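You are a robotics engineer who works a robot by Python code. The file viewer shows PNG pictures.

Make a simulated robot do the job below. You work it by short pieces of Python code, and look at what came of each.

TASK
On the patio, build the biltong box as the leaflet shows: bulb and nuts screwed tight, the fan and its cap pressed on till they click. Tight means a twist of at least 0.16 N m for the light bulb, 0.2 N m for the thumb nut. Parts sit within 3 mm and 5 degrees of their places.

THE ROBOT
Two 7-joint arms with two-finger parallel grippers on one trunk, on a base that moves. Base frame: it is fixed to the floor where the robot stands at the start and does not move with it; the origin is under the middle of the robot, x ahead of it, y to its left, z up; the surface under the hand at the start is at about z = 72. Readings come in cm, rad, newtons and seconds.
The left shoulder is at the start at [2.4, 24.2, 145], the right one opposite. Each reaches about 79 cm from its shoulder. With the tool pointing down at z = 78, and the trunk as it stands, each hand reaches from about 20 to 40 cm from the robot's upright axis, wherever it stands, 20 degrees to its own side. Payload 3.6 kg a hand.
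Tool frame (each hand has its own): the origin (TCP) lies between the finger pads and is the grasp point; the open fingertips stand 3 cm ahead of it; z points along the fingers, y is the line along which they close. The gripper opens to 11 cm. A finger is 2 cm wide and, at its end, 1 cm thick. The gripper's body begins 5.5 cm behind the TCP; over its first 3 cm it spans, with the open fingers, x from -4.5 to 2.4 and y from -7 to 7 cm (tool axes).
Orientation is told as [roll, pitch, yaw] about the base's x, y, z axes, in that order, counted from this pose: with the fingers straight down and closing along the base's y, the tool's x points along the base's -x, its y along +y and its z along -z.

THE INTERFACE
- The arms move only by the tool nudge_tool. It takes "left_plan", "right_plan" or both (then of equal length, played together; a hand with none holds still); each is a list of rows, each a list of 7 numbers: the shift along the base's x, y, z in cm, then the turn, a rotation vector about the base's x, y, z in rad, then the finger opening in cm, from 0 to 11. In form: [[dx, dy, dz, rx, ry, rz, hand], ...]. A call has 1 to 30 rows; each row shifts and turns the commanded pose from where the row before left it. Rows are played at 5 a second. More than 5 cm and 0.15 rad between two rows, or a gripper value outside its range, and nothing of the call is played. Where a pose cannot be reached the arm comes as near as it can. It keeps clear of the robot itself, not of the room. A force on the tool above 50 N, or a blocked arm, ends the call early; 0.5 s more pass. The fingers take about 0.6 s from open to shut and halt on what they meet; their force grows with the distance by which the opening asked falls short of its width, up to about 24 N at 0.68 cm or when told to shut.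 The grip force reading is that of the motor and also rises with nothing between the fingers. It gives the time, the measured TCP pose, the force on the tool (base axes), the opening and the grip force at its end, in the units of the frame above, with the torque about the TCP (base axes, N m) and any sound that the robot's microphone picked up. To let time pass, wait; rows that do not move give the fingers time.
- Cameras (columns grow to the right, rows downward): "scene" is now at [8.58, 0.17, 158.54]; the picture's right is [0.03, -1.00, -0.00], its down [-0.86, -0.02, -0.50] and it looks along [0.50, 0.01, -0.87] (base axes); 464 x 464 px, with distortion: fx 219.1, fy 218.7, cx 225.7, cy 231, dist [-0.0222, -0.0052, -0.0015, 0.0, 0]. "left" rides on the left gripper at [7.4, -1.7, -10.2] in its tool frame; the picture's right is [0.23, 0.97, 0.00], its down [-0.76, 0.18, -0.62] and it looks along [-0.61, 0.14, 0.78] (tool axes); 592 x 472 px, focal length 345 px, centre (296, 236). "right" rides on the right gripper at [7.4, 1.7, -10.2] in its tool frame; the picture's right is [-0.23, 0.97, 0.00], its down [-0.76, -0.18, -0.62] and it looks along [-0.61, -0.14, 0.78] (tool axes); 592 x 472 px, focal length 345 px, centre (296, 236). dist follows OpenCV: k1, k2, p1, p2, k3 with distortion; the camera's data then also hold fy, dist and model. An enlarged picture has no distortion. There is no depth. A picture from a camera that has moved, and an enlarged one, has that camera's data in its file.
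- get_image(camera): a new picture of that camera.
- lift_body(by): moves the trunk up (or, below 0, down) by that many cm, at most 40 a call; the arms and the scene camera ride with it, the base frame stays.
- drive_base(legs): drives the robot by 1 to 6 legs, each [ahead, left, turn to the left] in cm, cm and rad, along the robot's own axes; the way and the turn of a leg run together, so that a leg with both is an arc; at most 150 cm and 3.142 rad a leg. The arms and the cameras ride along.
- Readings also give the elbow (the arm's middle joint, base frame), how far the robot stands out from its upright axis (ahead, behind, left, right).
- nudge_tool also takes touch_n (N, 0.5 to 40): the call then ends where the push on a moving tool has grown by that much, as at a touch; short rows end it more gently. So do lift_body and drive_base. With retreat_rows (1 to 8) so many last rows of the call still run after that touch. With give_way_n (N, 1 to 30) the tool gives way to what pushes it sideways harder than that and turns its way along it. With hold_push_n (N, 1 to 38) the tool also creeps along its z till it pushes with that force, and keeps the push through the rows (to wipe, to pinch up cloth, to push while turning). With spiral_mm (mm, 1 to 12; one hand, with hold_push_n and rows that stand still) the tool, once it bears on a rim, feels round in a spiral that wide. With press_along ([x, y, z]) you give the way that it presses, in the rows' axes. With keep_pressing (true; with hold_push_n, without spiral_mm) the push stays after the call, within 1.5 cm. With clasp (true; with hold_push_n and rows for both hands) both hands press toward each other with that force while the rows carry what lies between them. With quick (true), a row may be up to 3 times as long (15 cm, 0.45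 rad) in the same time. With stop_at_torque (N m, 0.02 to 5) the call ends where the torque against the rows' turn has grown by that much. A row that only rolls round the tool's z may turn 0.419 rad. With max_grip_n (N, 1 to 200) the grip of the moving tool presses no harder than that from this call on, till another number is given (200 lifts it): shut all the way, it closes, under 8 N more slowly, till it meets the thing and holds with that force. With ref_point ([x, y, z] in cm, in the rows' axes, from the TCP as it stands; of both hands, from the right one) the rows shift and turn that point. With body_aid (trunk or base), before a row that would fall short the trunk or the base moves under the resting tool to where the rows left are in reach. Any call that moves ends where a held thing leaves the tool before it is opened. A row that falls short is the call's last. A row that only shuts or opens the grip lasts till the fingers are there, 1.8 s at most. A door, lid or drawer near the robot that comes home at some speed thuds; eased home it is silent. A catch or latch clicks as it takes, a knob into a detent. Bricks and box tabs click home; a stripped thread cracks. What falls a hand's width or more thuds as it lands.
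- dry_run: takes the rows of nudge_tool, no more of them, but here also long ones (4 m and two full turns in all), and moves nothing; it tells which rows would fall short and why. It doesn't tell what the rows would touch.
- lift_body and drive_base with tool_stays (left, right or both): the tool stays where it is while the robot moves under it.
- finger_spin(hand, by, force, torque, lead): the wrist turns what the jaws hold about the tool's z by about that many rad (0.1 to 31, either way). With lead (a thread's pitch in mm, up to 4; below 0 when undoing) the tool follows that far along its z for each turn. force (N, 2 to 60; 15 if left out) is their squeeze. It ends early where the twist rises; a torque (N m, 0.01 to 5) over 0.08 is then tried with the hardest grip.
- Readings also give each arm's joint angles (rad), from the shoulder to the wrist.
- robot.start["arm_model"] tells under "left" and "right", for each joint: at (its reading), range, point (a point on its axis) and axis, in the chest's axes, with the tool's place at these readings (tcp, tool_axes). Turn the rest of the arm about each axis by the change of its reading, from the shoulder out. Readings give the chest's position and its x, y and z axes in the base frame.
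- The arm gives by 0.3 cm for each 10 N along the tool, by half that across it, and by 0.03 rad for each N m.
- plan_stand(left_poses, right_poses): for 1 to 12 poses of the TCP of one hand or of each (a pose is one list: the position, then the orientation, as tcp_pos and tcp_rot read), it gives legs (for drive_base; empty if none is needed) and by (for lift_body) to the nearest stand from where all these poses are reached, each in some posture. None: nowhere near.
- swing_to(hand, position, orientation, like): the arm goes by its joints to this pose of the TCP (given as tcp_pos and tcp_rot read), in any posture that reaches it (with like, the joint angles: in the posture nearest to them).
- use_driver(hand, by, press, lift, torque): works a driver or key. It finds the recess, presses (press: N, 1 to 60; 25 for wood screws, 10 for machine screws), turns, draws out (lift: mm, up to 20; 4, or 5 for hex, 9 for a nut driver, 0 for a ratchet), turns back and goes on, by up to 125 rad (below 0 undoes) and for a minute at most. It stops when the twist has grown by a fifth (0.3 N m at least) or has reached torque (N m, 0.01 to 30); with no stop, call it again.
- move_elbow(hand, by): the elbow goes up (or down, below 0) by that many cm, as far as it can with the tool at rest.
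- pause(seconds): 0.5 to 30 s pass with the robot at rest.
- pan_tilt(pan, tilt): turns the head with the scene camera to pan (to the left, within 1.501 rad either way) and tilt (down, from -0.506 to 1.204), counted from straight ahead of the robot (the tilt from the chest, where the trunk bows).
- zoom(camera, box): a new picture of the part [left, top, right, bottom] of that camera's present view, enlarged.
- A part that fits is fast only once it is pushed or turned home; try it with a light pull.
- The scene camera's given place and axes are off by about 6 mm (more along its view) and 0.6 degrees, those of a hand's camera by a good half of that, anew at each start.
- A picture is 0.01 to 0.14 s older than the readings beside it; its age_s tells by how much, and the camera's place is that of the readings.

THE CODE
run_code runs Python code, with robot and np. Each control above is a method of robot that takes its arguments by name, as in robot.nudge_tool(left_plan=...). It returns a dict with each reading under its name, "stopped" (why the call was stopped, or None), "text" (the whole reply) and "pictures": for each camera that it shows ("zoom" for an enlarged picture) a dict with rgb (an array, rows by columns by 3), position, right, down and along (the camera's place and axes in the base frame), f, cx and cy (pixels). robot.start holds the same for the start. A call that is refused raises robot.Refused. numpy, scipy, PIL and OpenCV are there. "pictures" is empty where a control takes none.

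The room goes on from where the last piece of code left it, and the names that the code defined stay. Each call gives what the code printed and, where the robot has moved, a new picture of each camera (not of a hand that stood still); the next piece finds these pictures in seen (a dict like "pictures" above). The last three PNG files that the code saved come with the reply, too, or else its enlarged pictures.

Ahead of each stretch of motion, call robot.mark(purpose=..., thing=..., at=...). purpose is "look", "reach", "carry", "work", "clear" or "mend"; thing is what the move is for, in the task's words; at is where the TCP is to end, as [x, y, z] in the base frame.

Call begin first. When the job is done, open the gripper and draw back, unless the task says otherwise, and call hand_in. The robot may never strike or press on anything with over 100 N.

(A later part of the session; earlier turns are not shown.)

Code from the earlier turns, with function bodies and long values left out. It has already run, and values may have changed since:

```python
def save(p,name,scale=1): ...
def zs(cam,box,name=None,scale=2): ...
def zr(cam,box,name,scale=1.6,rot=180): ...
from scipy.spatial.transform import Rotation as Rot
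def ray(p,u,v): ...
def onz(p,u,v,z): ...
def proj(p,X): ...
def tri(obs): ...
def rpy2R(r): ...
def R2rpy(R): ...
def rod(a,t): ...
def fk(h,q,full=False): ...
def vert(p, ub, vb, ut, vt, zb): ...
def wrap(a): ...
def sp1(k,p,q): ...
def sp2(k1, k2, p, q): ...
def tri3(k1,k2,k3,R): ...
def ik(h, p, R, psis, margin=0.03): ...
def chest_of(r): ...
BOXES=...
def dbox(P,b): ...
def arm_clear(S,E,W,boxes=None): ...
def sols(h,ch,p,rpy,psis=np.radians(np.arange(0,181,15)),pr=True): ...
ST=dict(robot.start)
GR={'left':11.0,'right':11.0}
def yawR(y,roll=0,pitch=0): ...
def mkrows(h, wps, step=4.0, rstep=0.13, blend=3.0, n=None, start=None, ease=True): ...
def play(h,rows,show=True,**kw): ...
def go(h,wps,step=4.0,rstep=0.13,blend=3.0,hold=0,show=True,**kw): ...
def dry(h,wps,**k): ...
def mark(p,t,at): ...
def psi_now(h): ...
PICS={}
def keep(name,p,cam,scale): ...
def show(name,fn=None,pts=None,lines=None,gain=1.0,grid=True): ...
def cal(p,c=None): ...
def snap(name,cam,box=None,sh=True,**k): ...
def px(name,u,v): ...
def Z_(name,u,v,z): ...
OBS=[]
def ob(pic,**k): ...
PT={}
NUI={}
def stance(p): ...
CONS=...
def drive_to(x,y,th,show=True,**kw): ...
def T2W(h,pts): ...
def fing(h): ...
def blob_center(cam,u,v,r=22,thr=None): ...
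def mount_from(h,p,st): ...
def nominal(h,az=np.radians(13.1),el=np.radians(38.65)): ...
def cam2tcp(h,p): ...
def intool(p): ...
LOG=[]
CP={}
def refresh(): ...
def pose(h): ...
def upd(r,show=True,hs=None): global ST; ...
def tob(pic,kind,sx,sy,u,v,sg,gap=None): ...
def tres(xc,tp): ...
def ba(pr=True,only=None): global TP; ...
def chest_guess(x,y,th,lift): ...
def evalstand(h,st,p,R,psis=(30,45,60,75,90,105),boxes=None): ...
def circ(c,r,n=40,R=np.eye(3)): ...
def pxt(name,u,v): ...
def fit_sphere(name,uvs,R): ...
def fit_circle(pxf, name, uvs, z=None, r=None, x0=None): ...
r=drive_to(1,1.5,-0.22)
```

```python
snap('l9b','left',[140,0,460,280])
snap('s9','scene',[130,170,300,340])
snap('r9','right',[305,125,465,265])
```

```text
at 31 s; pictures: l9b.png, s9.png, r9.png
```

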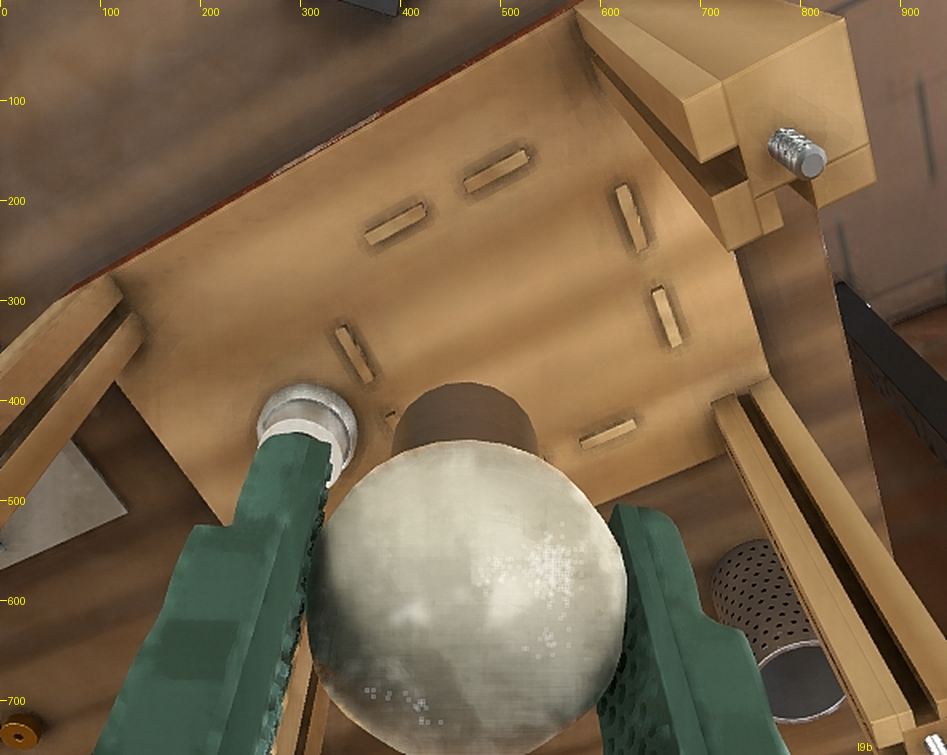

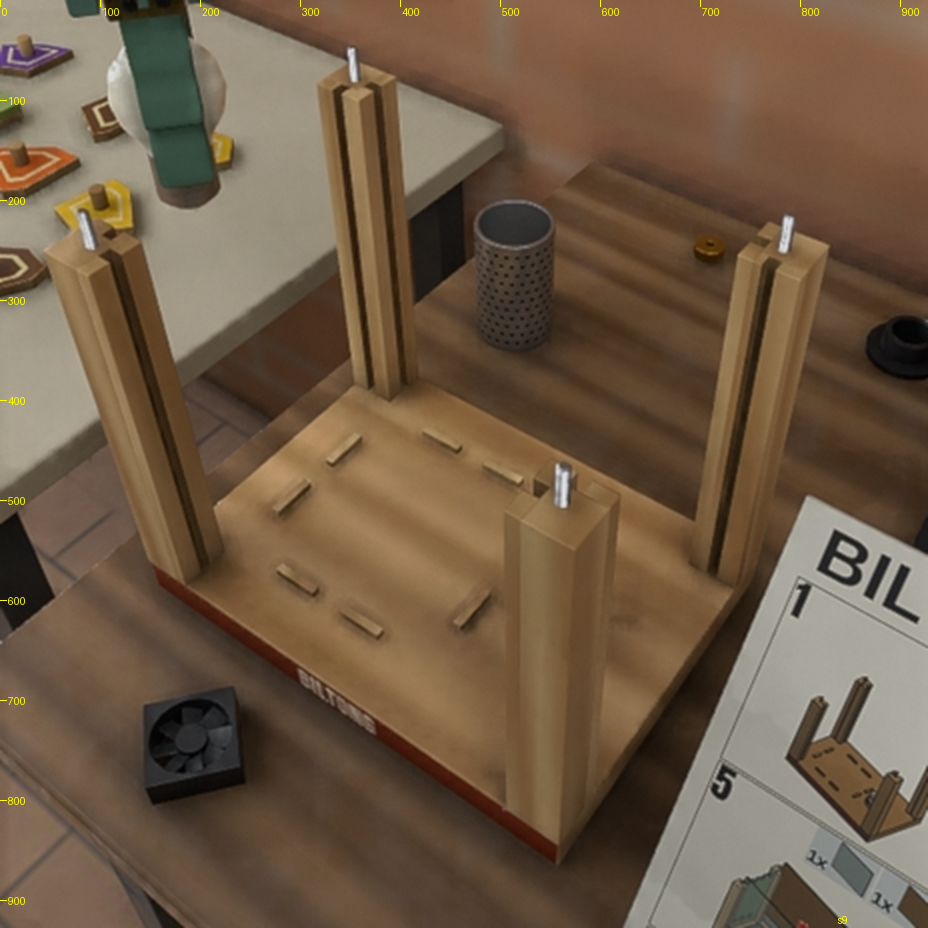

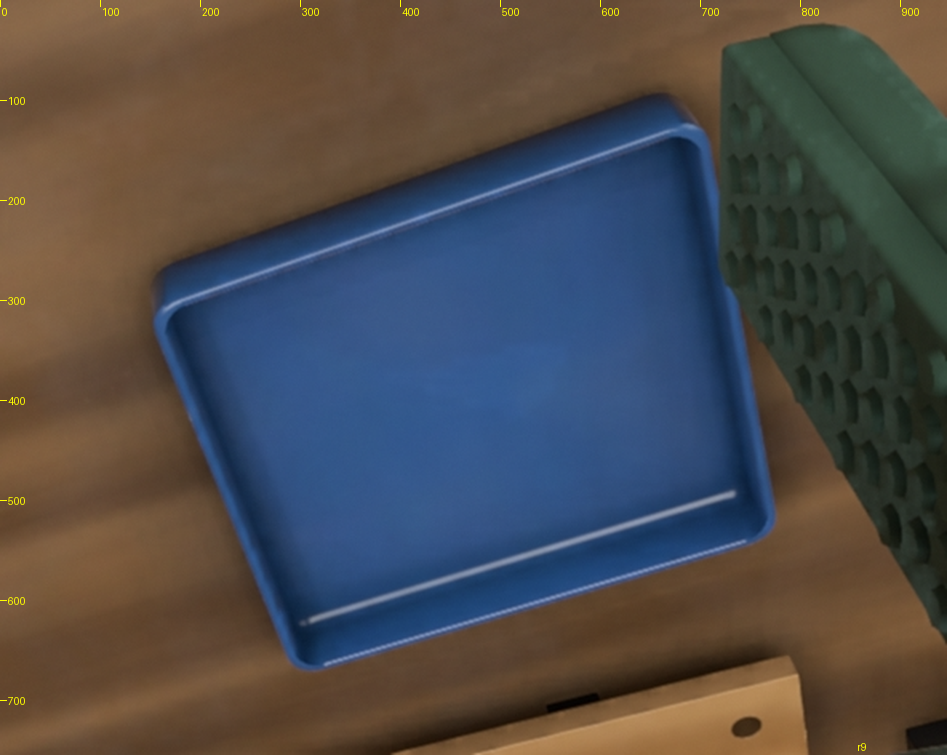

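```python
ob('l9FL',tFL=(556,463,3),pFLo=(644,49,3),pFLi=(190,286,3))
ob('l9BL',tBL=(612,604,3),pBLo=(717,497,3),pBLi=(316,379,3))
ob('l9FR',tFR=(313,543,3),pFRo=(179,343,3),pFRi=(424,213,3))
ob('l9b',gFR=(396,224),gFL=(497,171),gLF=(632,218),gLB=(666,317),gBL=(608,434),gRF=(355,354),nutB=(18,736,2))
ob('s9',tFL=(82,211),tBL=(351,49),tBR=(789,217),tFR=(563,466),pFRo=(574,549),pFLo=(44,252),pBRo=(829,246),bFR=(558,865),bFL=(158,586,2),gFL=(297,578),gFR=(361,620),gLF=(292,496),gLB=(344,448),gBL=(442,439),gBR=(502,472),gRF=(472,608),nutA=(710,243),fan=(190,740),guard=(514,224))
ob('s1',guard=(458,135),pBLi=(237,125,2))
CONS+=[lambda D:(np.array([D[k][2] for k in ('tBL','tBR')])-D['tFR'][2])/0.02,lambda D:(np.array([D[k][2] for k in ('pBRo','pFLi','pFRi')])-D['pFRo'][2])/0.02]
ba(only='t[FB]|p[FB]|b[F]|g[FLRB]|guard|nutA|fan')
```

```text
outlier s1 pFLi [10.8  0.5]
  outlier s1 pFRi [-16.1  -1.3]
rms 0.95 n 141 tool rms 0.29 nuis rms 0.45 TP [ 2.306 -6.453  2.54   4.63   0.985  0.097  2.978]
scene [ 0.07 -0.08 -0.11 10.65  6.55 -0.08] +- [0.07 0.09 0.1  1.12 1.08 1.04]
left [ 0.02 -0.35  0.08 10.03 -2.09 -1.28] +- [0.02 0.06 0.09 1.11 0.84 0.55]
right [-0.21  0.07 -0.4  -4.76 -2.48 -2.34] +- [0.02 0.06 0.09 2.74 1.54 0.76]
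tFL [ 42.22  45.92 100.97] [0.04 0.04 0.1 ]
tBL [ 60.96  45.15 100.97] [0.07 0.05 0.1 ]
tBR [ 59.86  18.39 100.97] [0.04 0.04 0.1 ]
tFR [ 41.13  19.17 100.97] [0.03 0.03 0.1 ]
bFR [39.49 17.66 72.5 ] [0.04 0.04 0.14]
bFL [40.69 47.54 72.5 ] [0.05 0.05 0.14]
pFLo [40.69 47.56 98.85] [0.04 0.04 0.1 ]
pFLi [40.55 44.41 98.86] [0.04 0.04 0.1 ]
pFRo [39.49 17.65 98.86] [0.04 0.03 0.1 ]
pFRi [39.64 20.77 98.84] [0.04 0.05 0.1 ]
gFL [44.4  38.9  75.34] [0.05 0.05 0.12]
gFR [44.17 33.91 75.34] [0.05 0.05 0.12]
gBL [58.23 38.32 75.34] [0.07 0.06 0.13]
gBR [58.03 33.35 75.34] [0.08 0.06 0.13]
gLB [53.99 43.18 75.34] [0.07 0.06 0.13]
gLF [49.02 43.4  75.34] [0.06 0.06 0.13]
gRF [48.4  29.04 75.34] [0.06 0.05 0.13]
fan [33.9  37.71 73.87] [0.06 0.06 0.17]
nutA [89.41 33.67 73.3 ] [0.21 0.08 0.3 ]
pBRo [61.45 16.72 98.86] [0.05 0.04 0.1 ]
pBLi [58.89 43.61 99.2 ] [0.16 0.05 0.17]
guard [72.72 42.03 82.49] [0.67 0.44 0.72]
at 31 s; pictures: none, as the robot has not moved
```

```python
def drop(pic,*ns): OBS[:]=[o for o in OBS if not(o[0]==pic and o[1] in ns)]
drop('s1','pFLi','pFRi','pBLi')
ba(only='t[FB]|p[FB]|b[F]')
def boxfit():
    global BC,BY,BR_
    P=np.array([PT[k][:2] for k in ('tFL','tBL','tBR','tFR')]); BC=P.mean(0)
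    a=(P[1]-P[0])+(P[2]-P[3]); b=(P[0]-P[3])+(P[1]-P[2])
    BY=(np.arctan2(a[1],a[0])*18.8**2+np.arctan2(-b[0],b[1])*26.8**2)/(18.8**2+26.8**2); BR_=rod(np.array([0,0,1.]),BY)
    print('box',BC,BY,np.linalg.norm(a)/2,np.linalg.norm(b)/2)
def toB(P): return (np.array(P)-[*BC,0])@BR_
def frB(P): return np.array(P,float)@BR_.T+[*BC,0]
boxfit(); ZP=PT['pFRo'][2]
for nm,L in (('l9FL',[(644,49),(190,286),(244,458),(349,406),(374,503),(271,552),(318,706),(475,633),(448,534),(570,587),(736,505),(715,403)]),
             ('l9BL',[(717,497),(671,268),(532,311),(545,374),(467,398),(451,341),(316,379),(342,468),(427,444),(440,491),(357,515),(380,595)]),
             ('l9FR',[(179,343),(424,213),(531,315),(467,346),(530,402),(590,372),(690,464),(594,510),(530,452),(478,478),(544,535),(454,576)])):
    print(nm,[tuple(np.round(toB(Z_(nm,*uv,ZP))[:2],2).tolist()) for uv in L])
for k in PT:
    if k[0]=='g' and len(k)==3: print(k,toB(PT[k]))
for z in (76.6,77,77.4): print(z,toB(Z_('l1a',592,331,z)))
print('flange',fit_circle(px,'l9b',[(258,425),(277,391),(305,383),(338,394),(357,428)],z=74.8),fit_circle(px,'l1a',[(533,295),(551,252),(592,236),(637,252),(656,295)],z=74.8))
print('plate z', tri([px('l9b',114,382),px('l8b',73,40)]))
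```

```text
outlier l0 bFR [-2.5 -0.1]
rms 0.55 n 137 tool rms 0.3 nuis rms 0.47 TP [ 2.297 -6.426  2.533  4.618  0.982  0.084  2.981]
scene [ 0.11 -0.07 -0.11 10.61  6.23  0.17] +- [0.07 0.1  0.1  1.13 1.08 1.05]
left [ 0.02 -0.35  0.12 10.3  -2.09 -1.2 ] +- [0.02 0.06 0.09 1.12 0.84 0.56]
right [-0.21  0.06 -0.36 -4.49 -2.52 -2.38] +- [0.02 0.06 0.09 2.73 1.54 0.76]
tFL [ 42.23  45.91 100.94] [0.04 0.04 0.1 ]
tBL [ 60.96  45.13 100.94] [0.07 0.05 0.1 ]
tBR [ 59.86  18.38 100.94] [0.04 0.04 0.1 ]
tFR [ 41.14  19.16 100.95] [0.03 0.03 0.1 ]
bFR [39.5  17.66 72.48] [0.04 0.04 0.14]
bFL [40.7  47.53 72.48] [0.05 0.05 0.14]
pFLo [40.69 47.55 98.84] [0.04 0.04 0.1 ]
pFRo [39.5  17.65 98.84] [0.04 0.03 0.1 ]
pFRi [39.63 20.83 98.84] [0.04 0.04 0.1 ]
pFLi [40.56 44.38 98.84] [0.04 0.04 0.1 ]
pBRo [61.45 16.71 98.84] [0.05 0.04 0.1 ]
box [51.046 32.147] -0.04106823312796665 18.741474145101996 26.770910688873105
l9FL [(-10.89, 14.98), (-10.89, 11.78), (-9.65, 11.8), (-9.65, 12.58), (-8.93, 12.57), (-8.94, 11.79), (-7.71, 11.79), (-7.7, 13.02), (-8.48, 13.01), (-7.71, 13.75), (-7.74, 14.98), (-8.5, 14.98)]
l9BL [(11.12, 15.0), (7.84, 14.99), (7.83, 13.77), (8.71, 13.76), (8.7, 13.05), (7.89, 13.04), (7.83, 11.81), (9.13, 11.81), (9.16, 12.6), (9.86, 12.6), (9.85, 11.82), (11.1, 11.81)]
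l9FR [(-10.85, -15.01), (-10.87, -11.76), (-9.63, -11.77), (-9.64, -12.59), (-8.9, -12.58), (-8.91, -11.78), (-7.68, -11.76), (-7.67, -13.05), (-8.47, -13.05), (-8.46, -13.76), (-7.65, -13.74), (-7.66, -14.97)]
gFL [-6.915  6.469 75.319]
gFR [-6.941  1.477 75.322]
gBL [ 6.922  6.452 75.322]
gBR [ 6.931  1.49  75.323]
gLB [ 2.487 11.135 75.326]
gLF [-2.484 11.151 75.322]
gRF [-2.511 -3.219 75.32 ]
76.6 [ 0.899 -7.966 76.6  ]
77 [ 0.648 -7.854 77.   ]
77.4 [ 0.397 -7.742 77.4  ]
flange (array([50.922, 24.532,  2.595]), np.float64(0.045829062811270305)) (array([50.861, 24.518,  2.603]), np.float64(0.0403751859513628))
plate z (array([43.57 , 18.324, 77.032]), [0.23, 0.23])
at 31 s; pictures: none, as the robot has not moved
```

```python
NS=np.array([.06,.06,.06,.0012,.0012,.0012]); ba(only='t[FB]|p[FB]|b[F]')
seen_=set()
for n,p in PICS.items():
    s=stance(p)
    if s in NUI and s not in seen_: seen_.add(s); print(n,np.round(NUI[s]*[1,1,1,1000,1000,1000],2))
D=np.array([np.r_[l[2][1].T@(l[3]-l[2][0]),Rot.from_matrix(l[2][1].T@l[4]).as_rotvec()*1000] for l in LOG if l[0]=='left']); print(D)
```

```text
outlier l0 bFR [-2.6 -0.5]
rms 0.5 n 137 tool rms 0.29 nuis rms 0.34 TP [ 2.305 -6.419  2.525  4.603  0.98   0.076  2.977]
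scene [ 0.09 -0.07 -0.11 10.75  6.22 -0.31] +- [0.09 0.11 0.14 1.39 1.37 1.38]
left [ 0.02 -0.36  0.15  9.7  -1.69 -1.7 ] +- [0.02 0.06 0.11 1.39 1.03 0.63]
right [-0.21  0.06 -0.33 -4.78 -2.38 -2.35] +- [0.02 0.06 0.11 2.8  1.55 0.77]
tFL [ 42.2   45.9  100.95] [0.06 0.06 0.12]
tBL [ 60.93  45.15 100.95] [0.09 0.07 0.12]
tBR [ 59.87  18.4  100.95] [0.06 0.05 0.12]
tFR [ 41.15  19.17 100.95] [0.05 0.04 0.11]
bFR [39.51 17.67 72.51] [0.06 0.05 0.17]
bFL [40.67 47.52 72.51] [0.07 0.07 0.17]
pFLo [40.67 47.53 98.86] [0.06 0.06 0.12]
pFRo [39.51 17.66 98.86] [0.05 0.04 0.12]
pFRi [39.63 20.86 98.86] [0.06 0.05 0.12]
pFLi [40.54 44.37 98.86] [0.06 0.06 0.12]
pBRo [61.45 16.73 98.86] [0.07 0.06 0.12]
s_bulb [-0.01  0.    0.01  0.16 -0.17 -0.16]
l_post [-0.    0.03  0.02 -0.73  0.19  0.5 ]
s1 [-0.01 -0.02 -0.02  0.16  0.13 -0.31]
l1a [-0.    0.04  0.01  1.02  0.58  0.36]
l2a [ 0.03 -0.03 -0.01 -0.11  0.22  0.51]
s2 [ 0.01 -0.   -0.01 -0.35  0.36  0.05]
s3a [ 0.   -0.   -0.    0.03 -0.46  0.17]
l3a [-0.01  0.    0.   -0.06 -0.16  0.01]
l4a [-0.03 -0.01 -0.    0.08 -0.24 -0.28]
l5a [ 0.04  0.04  0.01 -0.36  0.32  0.1 ]
l8a [-0.02 -0.01  0.01  0.1  -0.37 -0.22]
l9FL [-0.04 -0.08 -0.04  0.21 -0.36 -0.31]
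s9 [0.01 0.02 0.01 0.27 0.31 0.23]
[[ 0.005  0.145  0.002 -0.246 -0.    -1.695]
 [ 0.09   0.161 -0.01  -1.331 -3.275  0.583]
 [ 0.02   0.103  0.135 -2.186 -2.141  2.544]
 [ 0.144  0.19  -0.107  1.407 -1.231 -2.559]
 [-0.08   0.059  0.124  0.093 -2.537  0.621]
 [ 0.027  0.056  0.086 -0.273 -2.177  0.338]
 [ 0.099 -0.015  0.033 -1.457 -2.242 -0.598]]
at 31 s; pictures: none, as the robot has not moved
```

```python
boxfit()
def setboxes():
    for k,(su,sv) in dict(FR=(-1,-1),FL=(-1,1),BR=(1,-1),BL=(1,1)).items():
        c=frB([su*9.4,sv*13.4,0]); BOXES[k]=([c[0]-1.65,c[1]-1.65,72],[c[0]+1.65,c[1]+1.65,100.2])
setboxes()
SK=frB([0,-7.57,78.0]); print(SK)
_=sols('left',chest_of(ST),[SK[0],SK[1],81],[0,0,-0.8],psis=np.radians([30,45,60,75,90]))
mark('carry','light bulb',[SK[0],SK[1],82])
go('left',[([49.5,27,108.5],-0.8,0),([SK[0],SK[1]+0.3,101],-0.8,0),([SK[0],SK[1],91],-0.8,0)],step=3.5)
snap('l10','left',[200,20,400,220])
```

```text
box [51.04  32.157] -0.039914754989029105 18.73899369271678 26.75827202360662
[50.738 24.593 78.   ]
30 [ 0.38  0.49 -0.13  1.84  1.59 -2.58  0.73] [26. 36. 91.] (2.5, 'FR')
30 [ 0.38  0.49 -0.13  1.84  2.64  2.58  1.77] [26. 36. 91.] (2.5, 'FR')
45 [ 0.44  0.68 -0.33  1.84  1.61 -2.32  0.71] [27. 40. 95.] (3.3, 'BR')
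60 [ 0.56  0.86 -0.59  1.84  1.63 -2.06  0.7 ] [29. 44. 99.] (2.9, 'FL')
75 [ 0.79  1.01 -0.94  1.84  1.64 -1.8   0.68] [ 31.  46. 104.] (1.2, 'FL')
75 [ 0.79  1.01 -0.94  1.84 -2.62  1.8   2.7 ] [ 31.  46. 104.] (1.2, 'FL')
90 [ 1.16  1.08 -1.43  1.84  1.67 -1.54  0.66] [ 34.  46. 109.] (2.5, 'FL')
90 [ 1.16  1.08 -1.43  1.84 -2.38  1.54  2.9 ] [ 34.  46. 109.] (2.5, 'FL')
left joints allow a turn about the tool's z of: [3.665, -2.793]
left [50.58 24.85 90.89] rot [-0.001 -0.003 -0.8  ] (read [50.75, 24.86, 90.98] ) F [0.7, -0.7, -0.1] T [-0.01, -0.05, 0.0] gap 4.35 gf 14.1 
   q [-0.895, 2.168, 0.6, 1.972, 1.972, -1.15, 0.564] elbow [36.05, 44.37, 125.55] psi [120, (7.6, 'FR')]
   t 33.8 base [1.03, 2.08, -0.22] chest [6.23, 1.03, 118.55]
at 34 s; pictures: scene, left, l10.png
```

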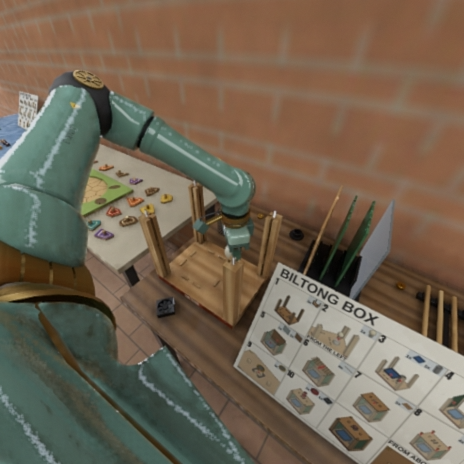

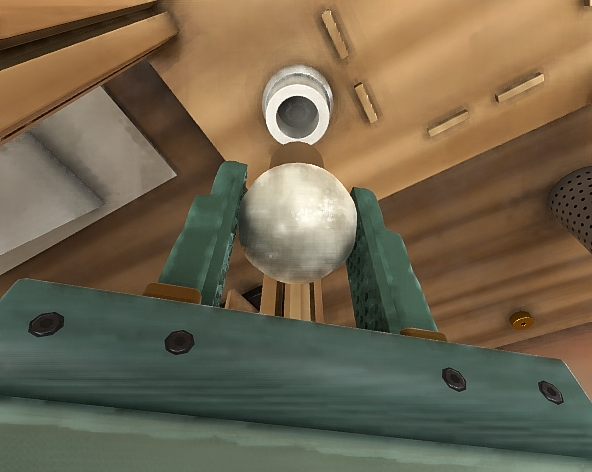

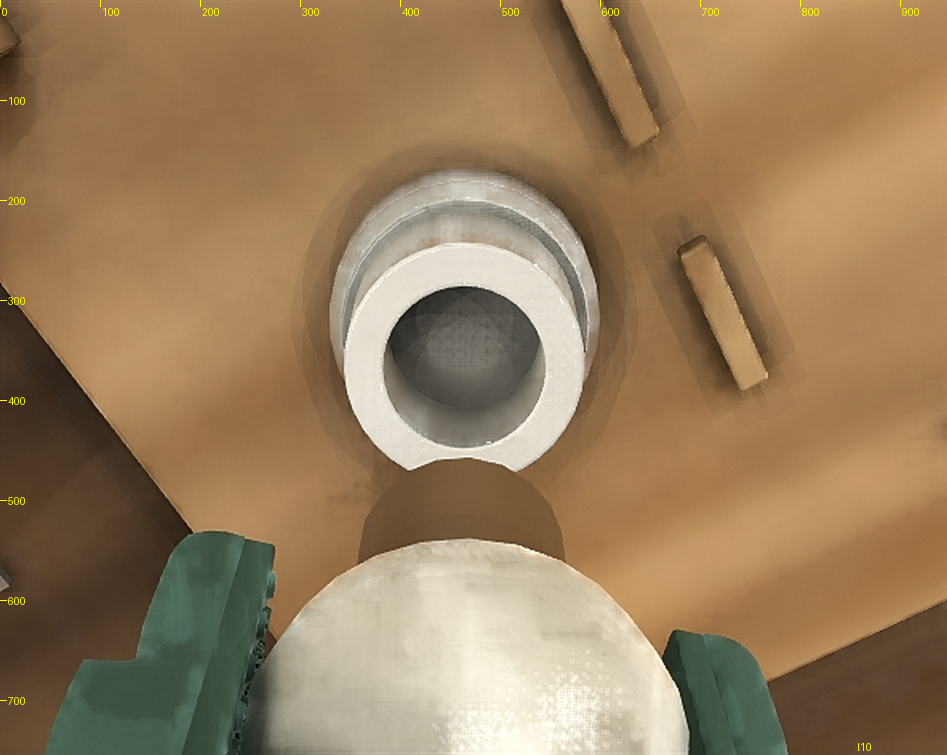

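```python
ob('l10',sock=(464,367,2),gRB=(724,316,3))
ba(only='sock|gRB|t[FB]'); boxfit(); print(toB(PT['sock']))
for z in (77.6,78,78.4):
    print(z,fit_circle(px,'l10',[(383,366),(464,286),(546,366),(464,447)],z=z),fit_circle(px,'l1a',[(556,331),(592,302),(628,331),(592,361)],z=z))
```

```text
outlier l0 bFR [-2.6 -0.4]
rms 0.49 n 142 tool rms 0.29 nuis rms 0.36 TP [ 2.302 -6.416  2.526  4.603  0.98   0.076  2.978]
scene [ 0.09 -0.07 -0.11 10.73  6.12 -0.28] +- [0.09 0.11 0.14 1.39 1.36 1.38]
left [ 0.02 -0.36  0.15  9.82 -1.54 -1.72] +- [0.02 0.06 0.11 1.38 1.03 0.63]
right [-0.21  0.06 -0.33 -4.7  -2.42 -2.36] +- [0.02 0.06 0.11 2.8  1.55 0.77]
tFL [ 42.21  45.93 100.94] [0.06 0.06 0.12]
tBL [ 60.95  45.17 100.93] [0.09 0.07 0.12]
tBR [ 59.88  18.41 100.94] [0.06 0.05 0.12]
tFR [ 41.16  19.19 100.94] [0.05 0.04 0.11]
sock [50.59 24.79 78.32] [0.16 0.1  0.35]
gRB [53.25 28.95 75.58] [0.21 0.08 0.4 ]
box [51.051 32.175] -0.03999021099864979 18.745145969143586 26.771281081831038
[-0.164 -7.401 78.324]
77.6 (array([50.864, 24.714,  1.441]), np.float64(0.007804015846820889)) (array([51.083, 24.453,  1.456]), np.float64(0.0062319093366247635))
78 (array([50.746, 24.79 ,  1.416]), np.float64(0.0076690589224868155)) (array([50.836, 24.576,  1.444]), np.float64(0.0061777783828869115))
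78.4 (array([50.628, 24.866,  1.391]), np.float64(0.007534101997058507)) (array([50.589, 24.698,  1.431]), np.float64(0.006123647432253243))
at 34 s; pictures: none, as the robot has not moved
```

```python
def rel(h,d,rv=(0,0,0),n=1,g=None,hold=0,show=True,**kw):
    g=GR[h] if g is None else g
    rows=[[*map(float,np.array(d)/n),*map(float,np.array(rv)/n),float(g)]]*n+[[0,0,0,0,0,0,float(g)]]*hold
    return play(h,rows,show,**kw)
SK=np.array([50.72,24.80,78.1])
go('left',[([SK[0]+0.09,SK[1]-0.09,84.4],-0.8,0)],step=2.5)
print('bulb axis',T2W('left',[0.13,0,5.3]))
```

```text
left joints allow a turn about the tool's z of: [3.491, -2.618]
left [50.97 24.54 84.42] rot [ 0.001  0.007 -0.8  ] (read [50.9, 24.57, 84.31] ) F [0.3, 0.3, -0.2] T [0.0, 0.0, 0.04] gap 4.35 gf 14.4 
   q [-1.038, 2.278, 0.541, 1.883, 1.861, -0.944, 0.545] elbow [38.8, 41.52, 123.27] psi [128, (3.6, 'BR')]
   t 35.2 base [1.03, 2.08, -0.22] chest [6.37, 0.92, 118.1]
bulb axis [[50.853 24.663 79.119]]
at 35 s; pictures: scene, left
```

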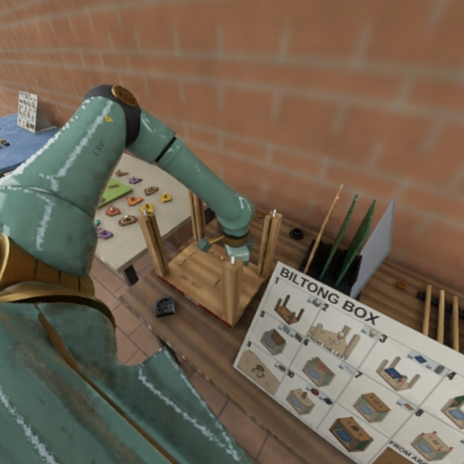

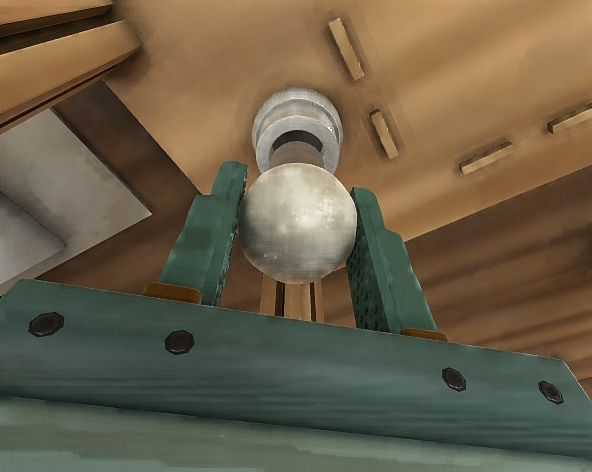

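```python
snap('l11','left',[235,75,365,200],lines=[circ(SK,1.42),circ(SK,2.1),T2W('left',circ([0.11,0,5.35],1.28))])
```

```text
at 35 s; pictures: l11.png
```

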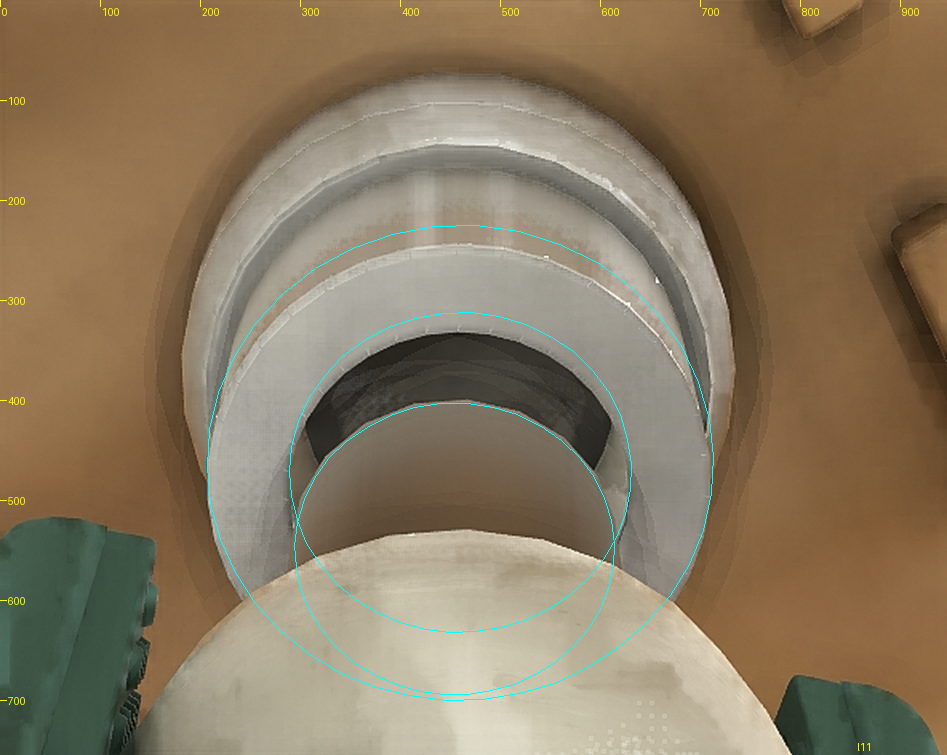

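```python
for z in (77.4,77.8,78.2,78.6):
    a=fit_circle(px,'l10',[(344,366),(464,242),(585,366),(408,470),(517,470),(380,279),(549,279)],z=z); b=fit_circle(px,'l11',[(208,480),(244,592),(460,244),(712,480),(677,598),(330,282),(600,286)],z=z)
    print(z,a,b)
```

```text
77.4 (array([50.926, 24.667,  2.153]), np.float64(0.017724550447926646)) (array([51.115, 24.558,  2.178]), np.float64(0.024309041894365446))
77.8 (array([50.808, 24.743,  2.116]), np.float64(0.017420662637176232)) (array([50.958, 24.656,  2.126]), np.float64(0.02373477541380309))
78.2 (array([50.69 , 24.819,  2.079]), np.float64(0.017116774828431325)) (array([50.801, 24.754,  2.075]), np.float64(0.02316050890408272))
78.6 (array([50.572, 24.895,  2.042]), np.float64(0.016812887019250322)) (array([50.644, 24.852,  2.023]), np.float64(0.022586242419091462))
at 35 s; pictures: none, as the robot has not moved
```

```python
rows=[[-0.04,0.05,-0.3,0,0,0,0]]*2+[[0,0,-0.3,0,0,0,0]]*10
r=play('left',rows,touch_n=3)
```

```text
STOPPED: stopped in row 6 (left hand): the force on the tool changed by as much as was asked; the commanded pose now lies on the row's line, as far along as the tool got
left joints allow a turn about the tool's z of: [3.491, -2.618] | stopped in row 6 (left hand): the force on the tool changed by as much as was asked; the commanded pose now lies on the row's line, as far along as the tool got
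left [50.8  24.67 83.36] rot [ 0.     0.007 -0.798] (read [50.85, 24.79, 83.28] ) F [-0.1, -0.7, -0.2] T [-0.03, -0.05, 0.04] gap 4.35 gf 14.5 
   q [-1.066, 2.283, 0.538, 1.873, 1.834, -0.916, 0.545] elbow [39.22, 41.64, 122.6] psi [128, (3.5, 'BR')]
   t 36.8 base [1.03, 2.08, -0.22] chest [6.36, 0.92, 118.1]
at 37 s; pictures: scene, left
```

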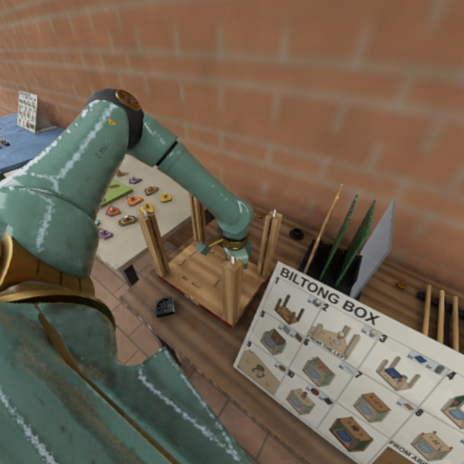

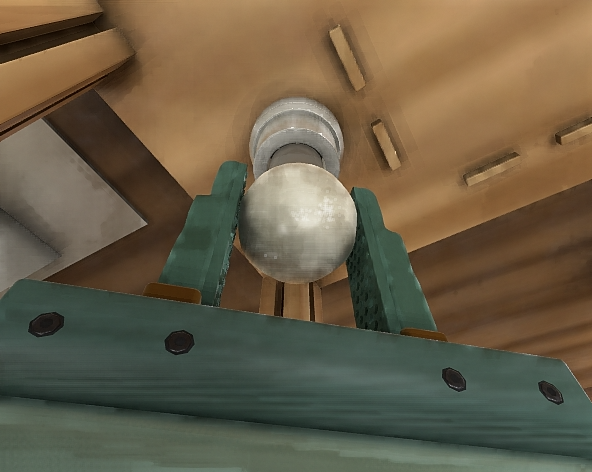

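```python
snap('l12','left',[235,90,365,200],lines=[T2W('left',circ([0.11,0,5.35],1.28))])
```

```text
at 37 s; pictures: l12.png
```

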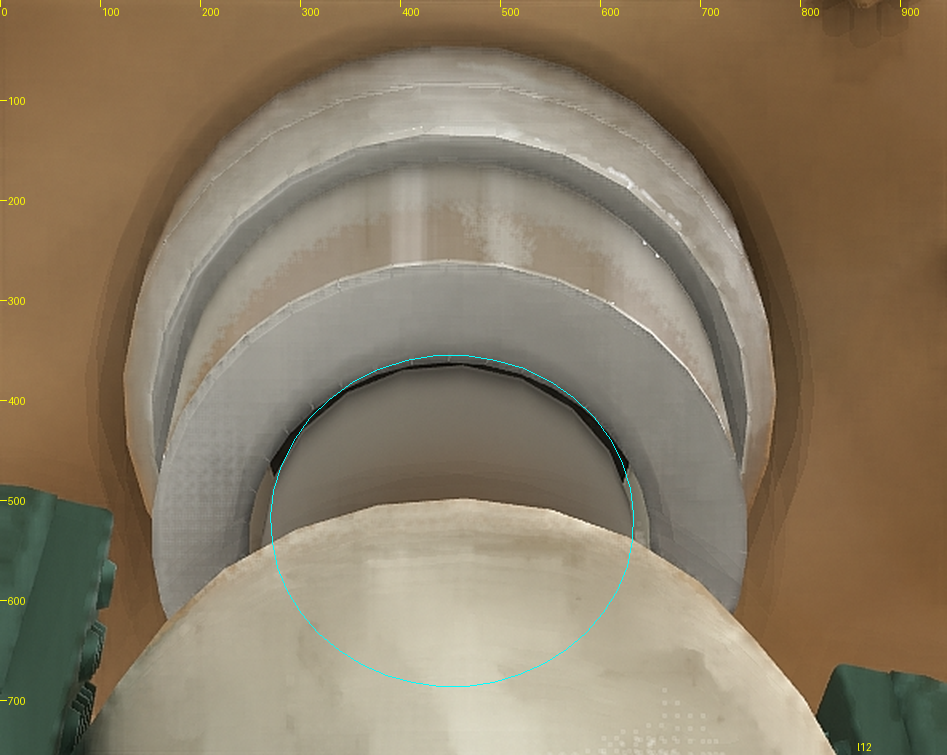

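```python
mark('work','light bulb',[50.75,24.75,82])
p0,R_=pose('left'); off=R_@np.array([0.1,0,0])
rows=[[0,0,0,0,0,0,0]]*2+[[0,0,0,0,0,-0.22,0]]*8
r=play('left',rows,hold_push_n=4,stop_at_torque=0.15,ref_point=[float(off[0]),float(off[1]),0])
snap('l13','left',[215,70,385,220])
```

```text
left joints allow a turn about the tool's z of: [1.745, -4.363]
left [50.55 24.61 82.84] rot [-0.003  0.002 -2.563] (read [50.67, 24.71, 82.86] ) F [-1.0, 2.2, 3.9] T [0.02, -0.01, 0.06] gap 4.34 gf 13.7 
   q [-1.145, 2.224, 0.644, 1.873, 1.789, -0.993, -1.183] elbow [38.67, 42.65, 120.92] psi [123, (3.4, 'FR')]
   t 39.3 base [1.03, 2.08, -0.22] chest [6.47, 0.88, 118.07]
at 39 s; pictures: scene, left, l13.png
```

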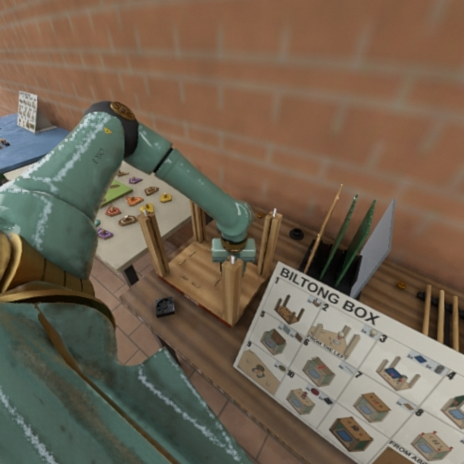

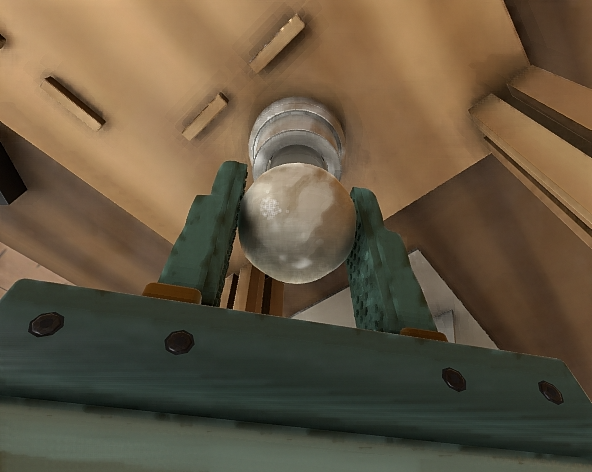

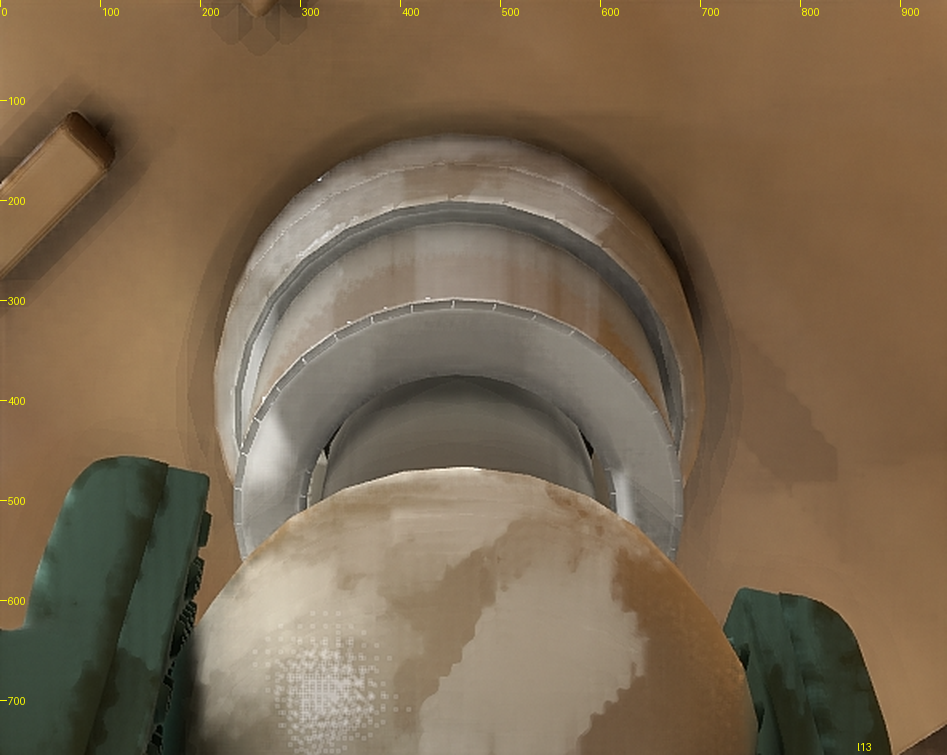

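```python
rows=[[0,0,0,0,0,-0.2,0]]*3
r=play('left',rows,hold_push_n=3,stop_at_torque=0.15)
p1,_=pose('left')
r=play('left',[[0,0,0,0,0,0,5.4]]*2+[[0,0,0,0,0,0.4,5.4]]*6)
snap('l14','left',[200,70,400,300])
```

```text
left joints allow a turn about the tool's z of: [1.222, -4.887]
left [50.6  24.75 82.89] rot [-0.003  0.001  3.116] (read [50.74, 24.76, 82.79] ) F [-2.0, 2.7, 1.7] T [0.05, 0.03, 0.06] gap 4.34 gf 14.3 
   q [-1.161, 2.21, 0.672, 1.873, 1.782, -1.016, -1.782] elbow [38.52, 43.02, 120.36] psi [122, (3.5, 'FR')]
   t 40.4 base [1.03, 2.08, -0.22] chest [6.48, 0.92, 118.07]
left joints allow a turn about the tool's z of: [3.491, -2.618]
left [50.66 24.54 82.78] rot [ 0.006  0.002 -0.756] (read [50.71, 24.65, 82.55] ) F [-0.1, -0.4, 0.3] T [0.01, -0.01, 0.05] gap 5.43 gf 0.1 
   q [-0.986, 2.414, 0.354, 1.878, 1.862, -0.719, 0.545] elbow [40.62, 38.55, 124.8] psi [139, (3.4, 'FR')]
   t 42.7 base [1.03, 2.08, -0.22] chest [6.48, 0.86, 117.84]
at 43 s; pictures: scene, left, l14.png
```

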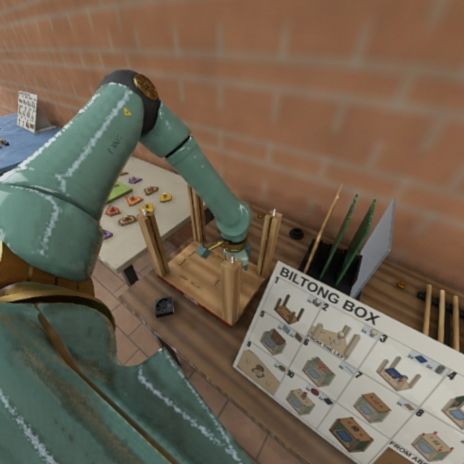

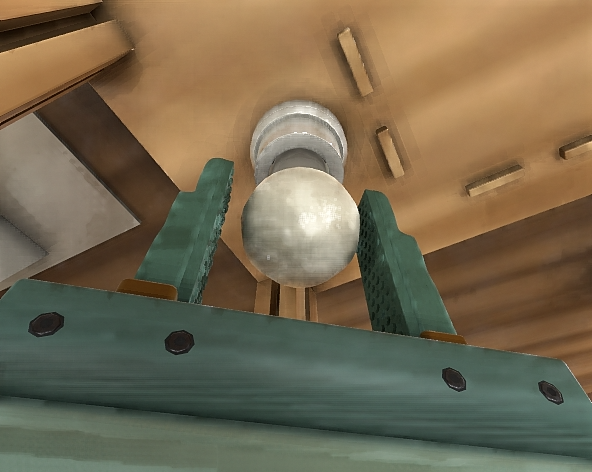

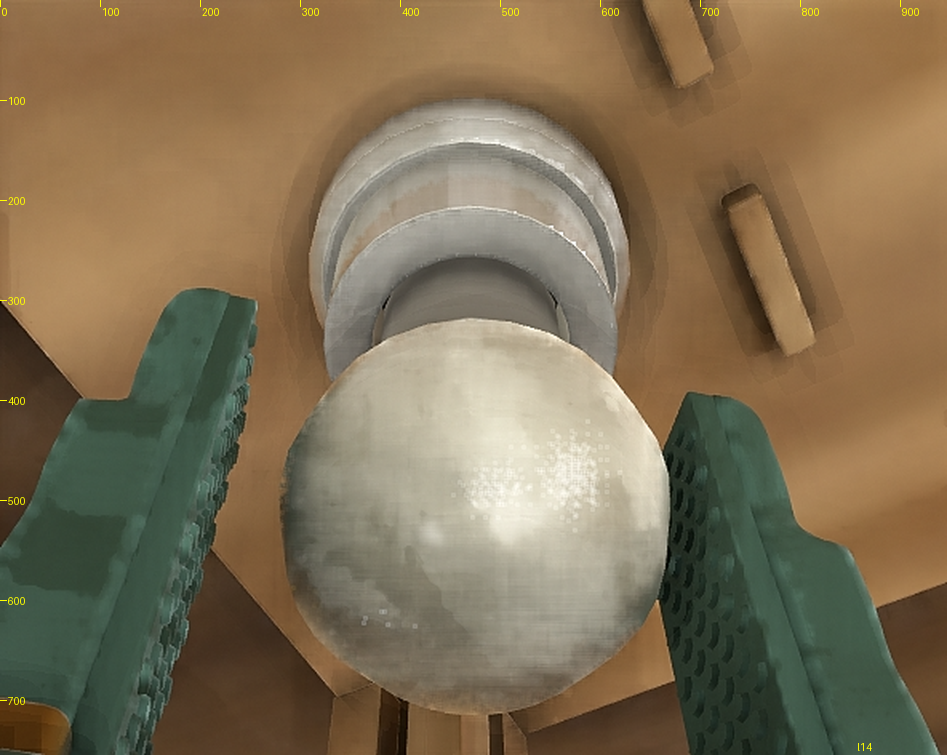

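```python
c,res_=fit_sphere('l14',[(475,318),(671,512),(475,715),(281,515),(338,377),(612,655)],2.22); print(c,res_)
p,R_=pose('left'); d=R_@np.array([c[0],c[1],0]); print(d)
def stroke(h,ang,g_open,pitch,force,tq,first=(0,0,0),rate=0.3):
    n=int(np.ceil(ang/rate)); a=ang/n
    rows=[[*map(float,first),0,0,0,0]]+[[0,0,0,0,0,0,0]]+[[0,0,-pitch*a/(2*np.pi),0,0,-a,0]]*n
    r=play(h,rows,show=False,max_grip_n=force,stop_at_torque=tq)
    print('turn:',r['stopped'],np.round(CP[h][0],2),'yaw',round(R2rpy(CP[h][1])[2],2),'F',r[h+'_wrist_force'],'T',r[h+'_ft_torque'],r[h+'_finger_gap'],r[h+'_grasp_force'],[l for l in r['text'].split('\n') if 'sound' in l or 'heard' in l])
    return r
def back(h,ang,g_open):
    n=int(np.ceil(ang/0.41)); return play(h,[[0,0,0,0,0,0,g_open]]+[[0,0,0,0,0,ang/n,g_open]]*n,show=False)
rel('left',[d[0],d[1],0],show=False)
r=stroke('left',2.4,5.4,0.36,8,0.1)
if not r['stopped']:
    back('left',2.4,5.4); snap('l15','left',[200,70,400,300]); print(pose('left')[0],ST['left_joint angles'])
```

```text
[0.048 0.153 0.586] [ 0.02  -0.009  0.029 -0.018 -0.006 -0.018]
[0.07  0.144 0.001]
turn: None [50.74 24.72 82.62] yaw 3.12 F [2.3, -1.3, 2.3] T [0.01, 0.02, 0.01] 4.41 6.2 []
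[50.81  24.778 82.466] [-1.025, 2.398, 0.384, 1.854, 1.862, -0.738, 0.538]
at 48 s; pictures: scene, l15.png
```

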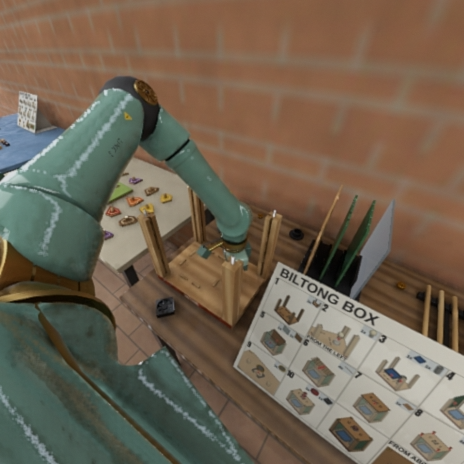

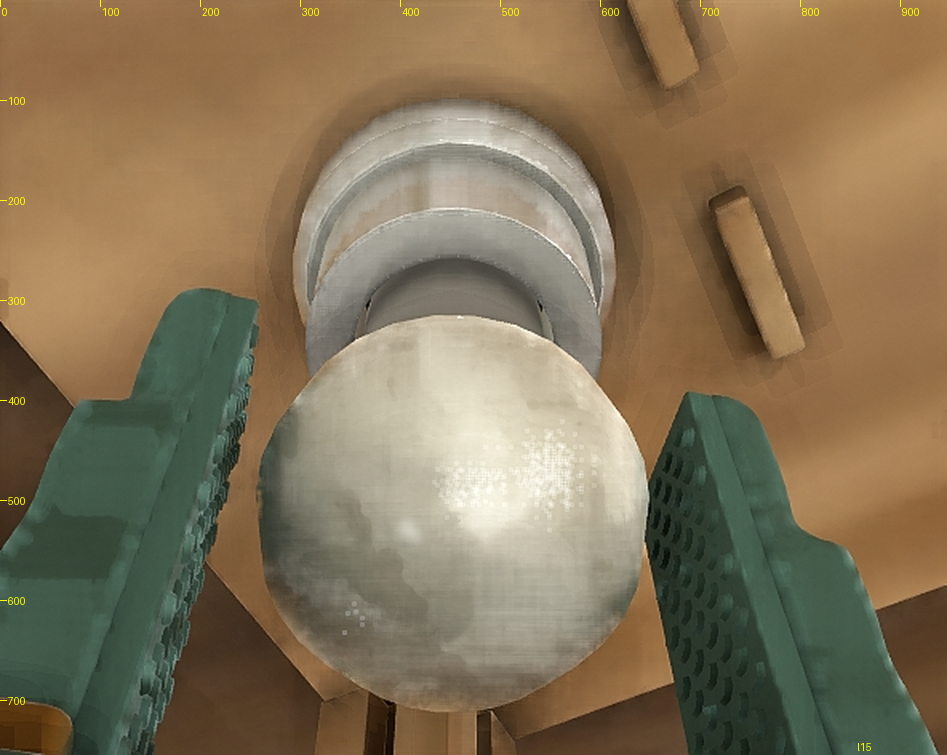

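```python
def back(h,ang,g_open,dz=0):
    n=int(np.ceil(ang/0.41)); return play(h,[[0,0,0,0,0,0,g_open]]+[[0,0,dz/n,0,0,ang/n,g_open]]*n,show=False)
for i in range(6):
    r=stroke('left',2.4,5.4,0.34,8,0.1)
    if r['stopped']: break
    back('left',2.4,5.4,0.06)
print(i,ST['left_joint angles'],ST['clock'],psi_now('left'))
snap('l16','left',[200,70,400,300])
```

```text
turn: None [50.69 24.7  82.38] yaw 3.12 F [-1.4, 0.1, 1.6] T [-0.06, 0.02, -0.03] 4.43 6.8 []
turn: None [50.76 24.7  82.29] yaw 3.11 F [1.1, -2.6, 1.8] T [-0.04, -0.02, 0.01] 4.39 6.7 []
turn: None [50.81 24.71 82.32] yaw 3.12 F [0.4, -1.5, 2.3] T [-0.02, 0.0, 0.03] 4.42 7.1 []
turn: None [50.73 24.67 81.98] yaw 3.12 F [1.6, -1.8, -0.1] T [-0.01, -0.01, 0.01] 4.36 6.9 []
turn: None [50.79 24.71 82.02] yaw 3.12 F [3.6, -0.4, 1.1] T [0.08, -0.06, 0.01] 4.42 6.4 []
turn: stopped in row 10 (left hand): the torque grew by the amount asked; the commanded pose is now the measured one [50.94 24.77 81.87] yaw -2.84 F [1.4, 0.5, 1.9] T [0.0, -0.04, -0.11] 4.39 6.4 []
5 [-1.148, 2.314, 0.538, 1.817, 1.796, -0.85, -1.513] 79.0 (np.float64(130.4196125587424), (3.3, 'BR'))
at 79 s; pictures: scene, left, l16.png
```

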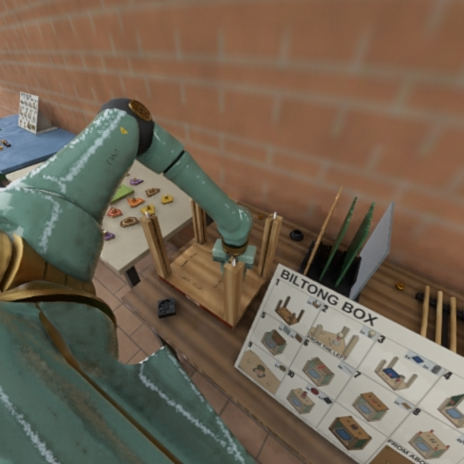

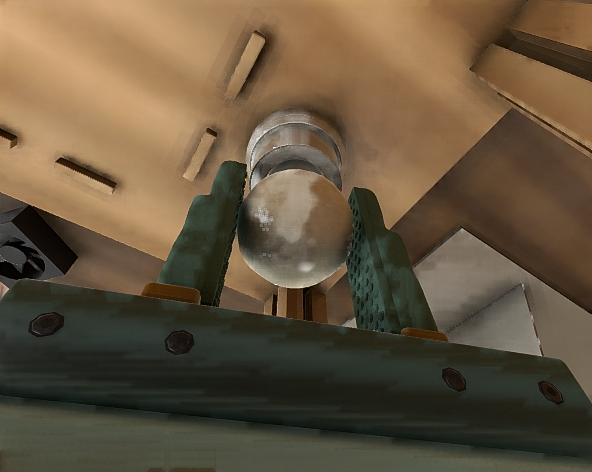

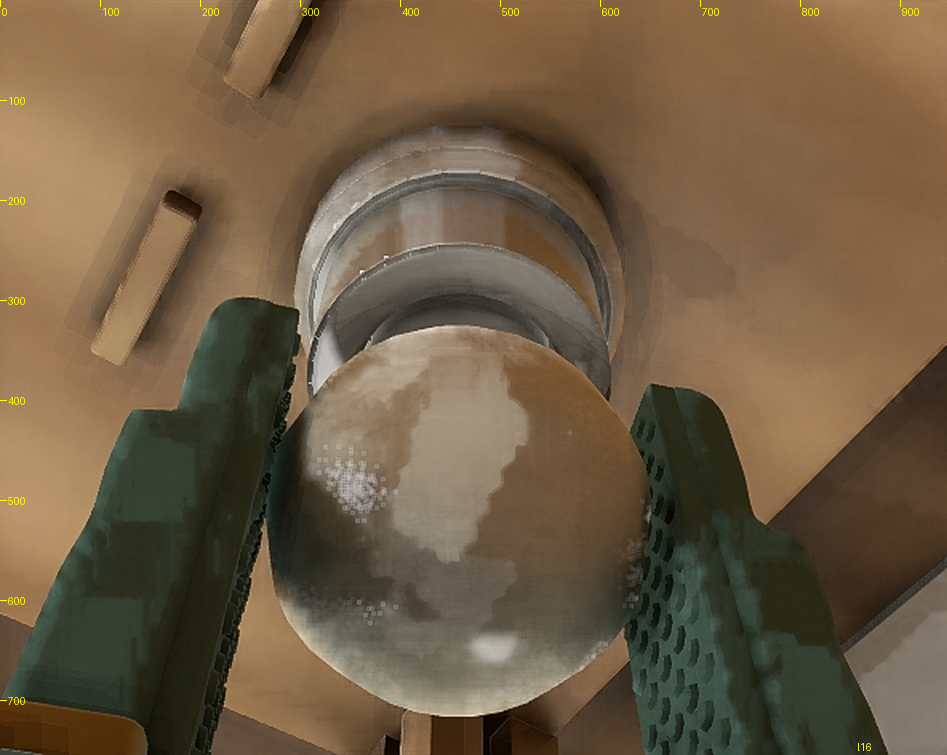

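```python
rows=[[0,0,0,0,0,0,0]]*2+[[0,0,0,0,0,-0.02,0]]*22
r=play('left',rows,max_grip_n=14,stop_at_torque=0.33)
```

```text
left joints allow a turn about the tool's z of: [1.047, -5.061]
left [50.82 24.68 81.89] rot [-0.002 -0.002  3.012] (read [50.83, 24.76, 81.92] ) F [-1.6, -0.1, 1.9] T [0.0, 0.03, 0.31] gap 4.33 gf 13.8 
   q [-1.131, 2.334, 0.51, 1.817, 1.812, -0.826, -1.951] elbow [40.09, 40.18, 122.63] psi [132, (3.2, 'BR')]
   t 86.9 base [1.03, 2.08, -0.22] chest [6.15, 0.88, 119.0]
at 87 s; pictures: scene, left
```

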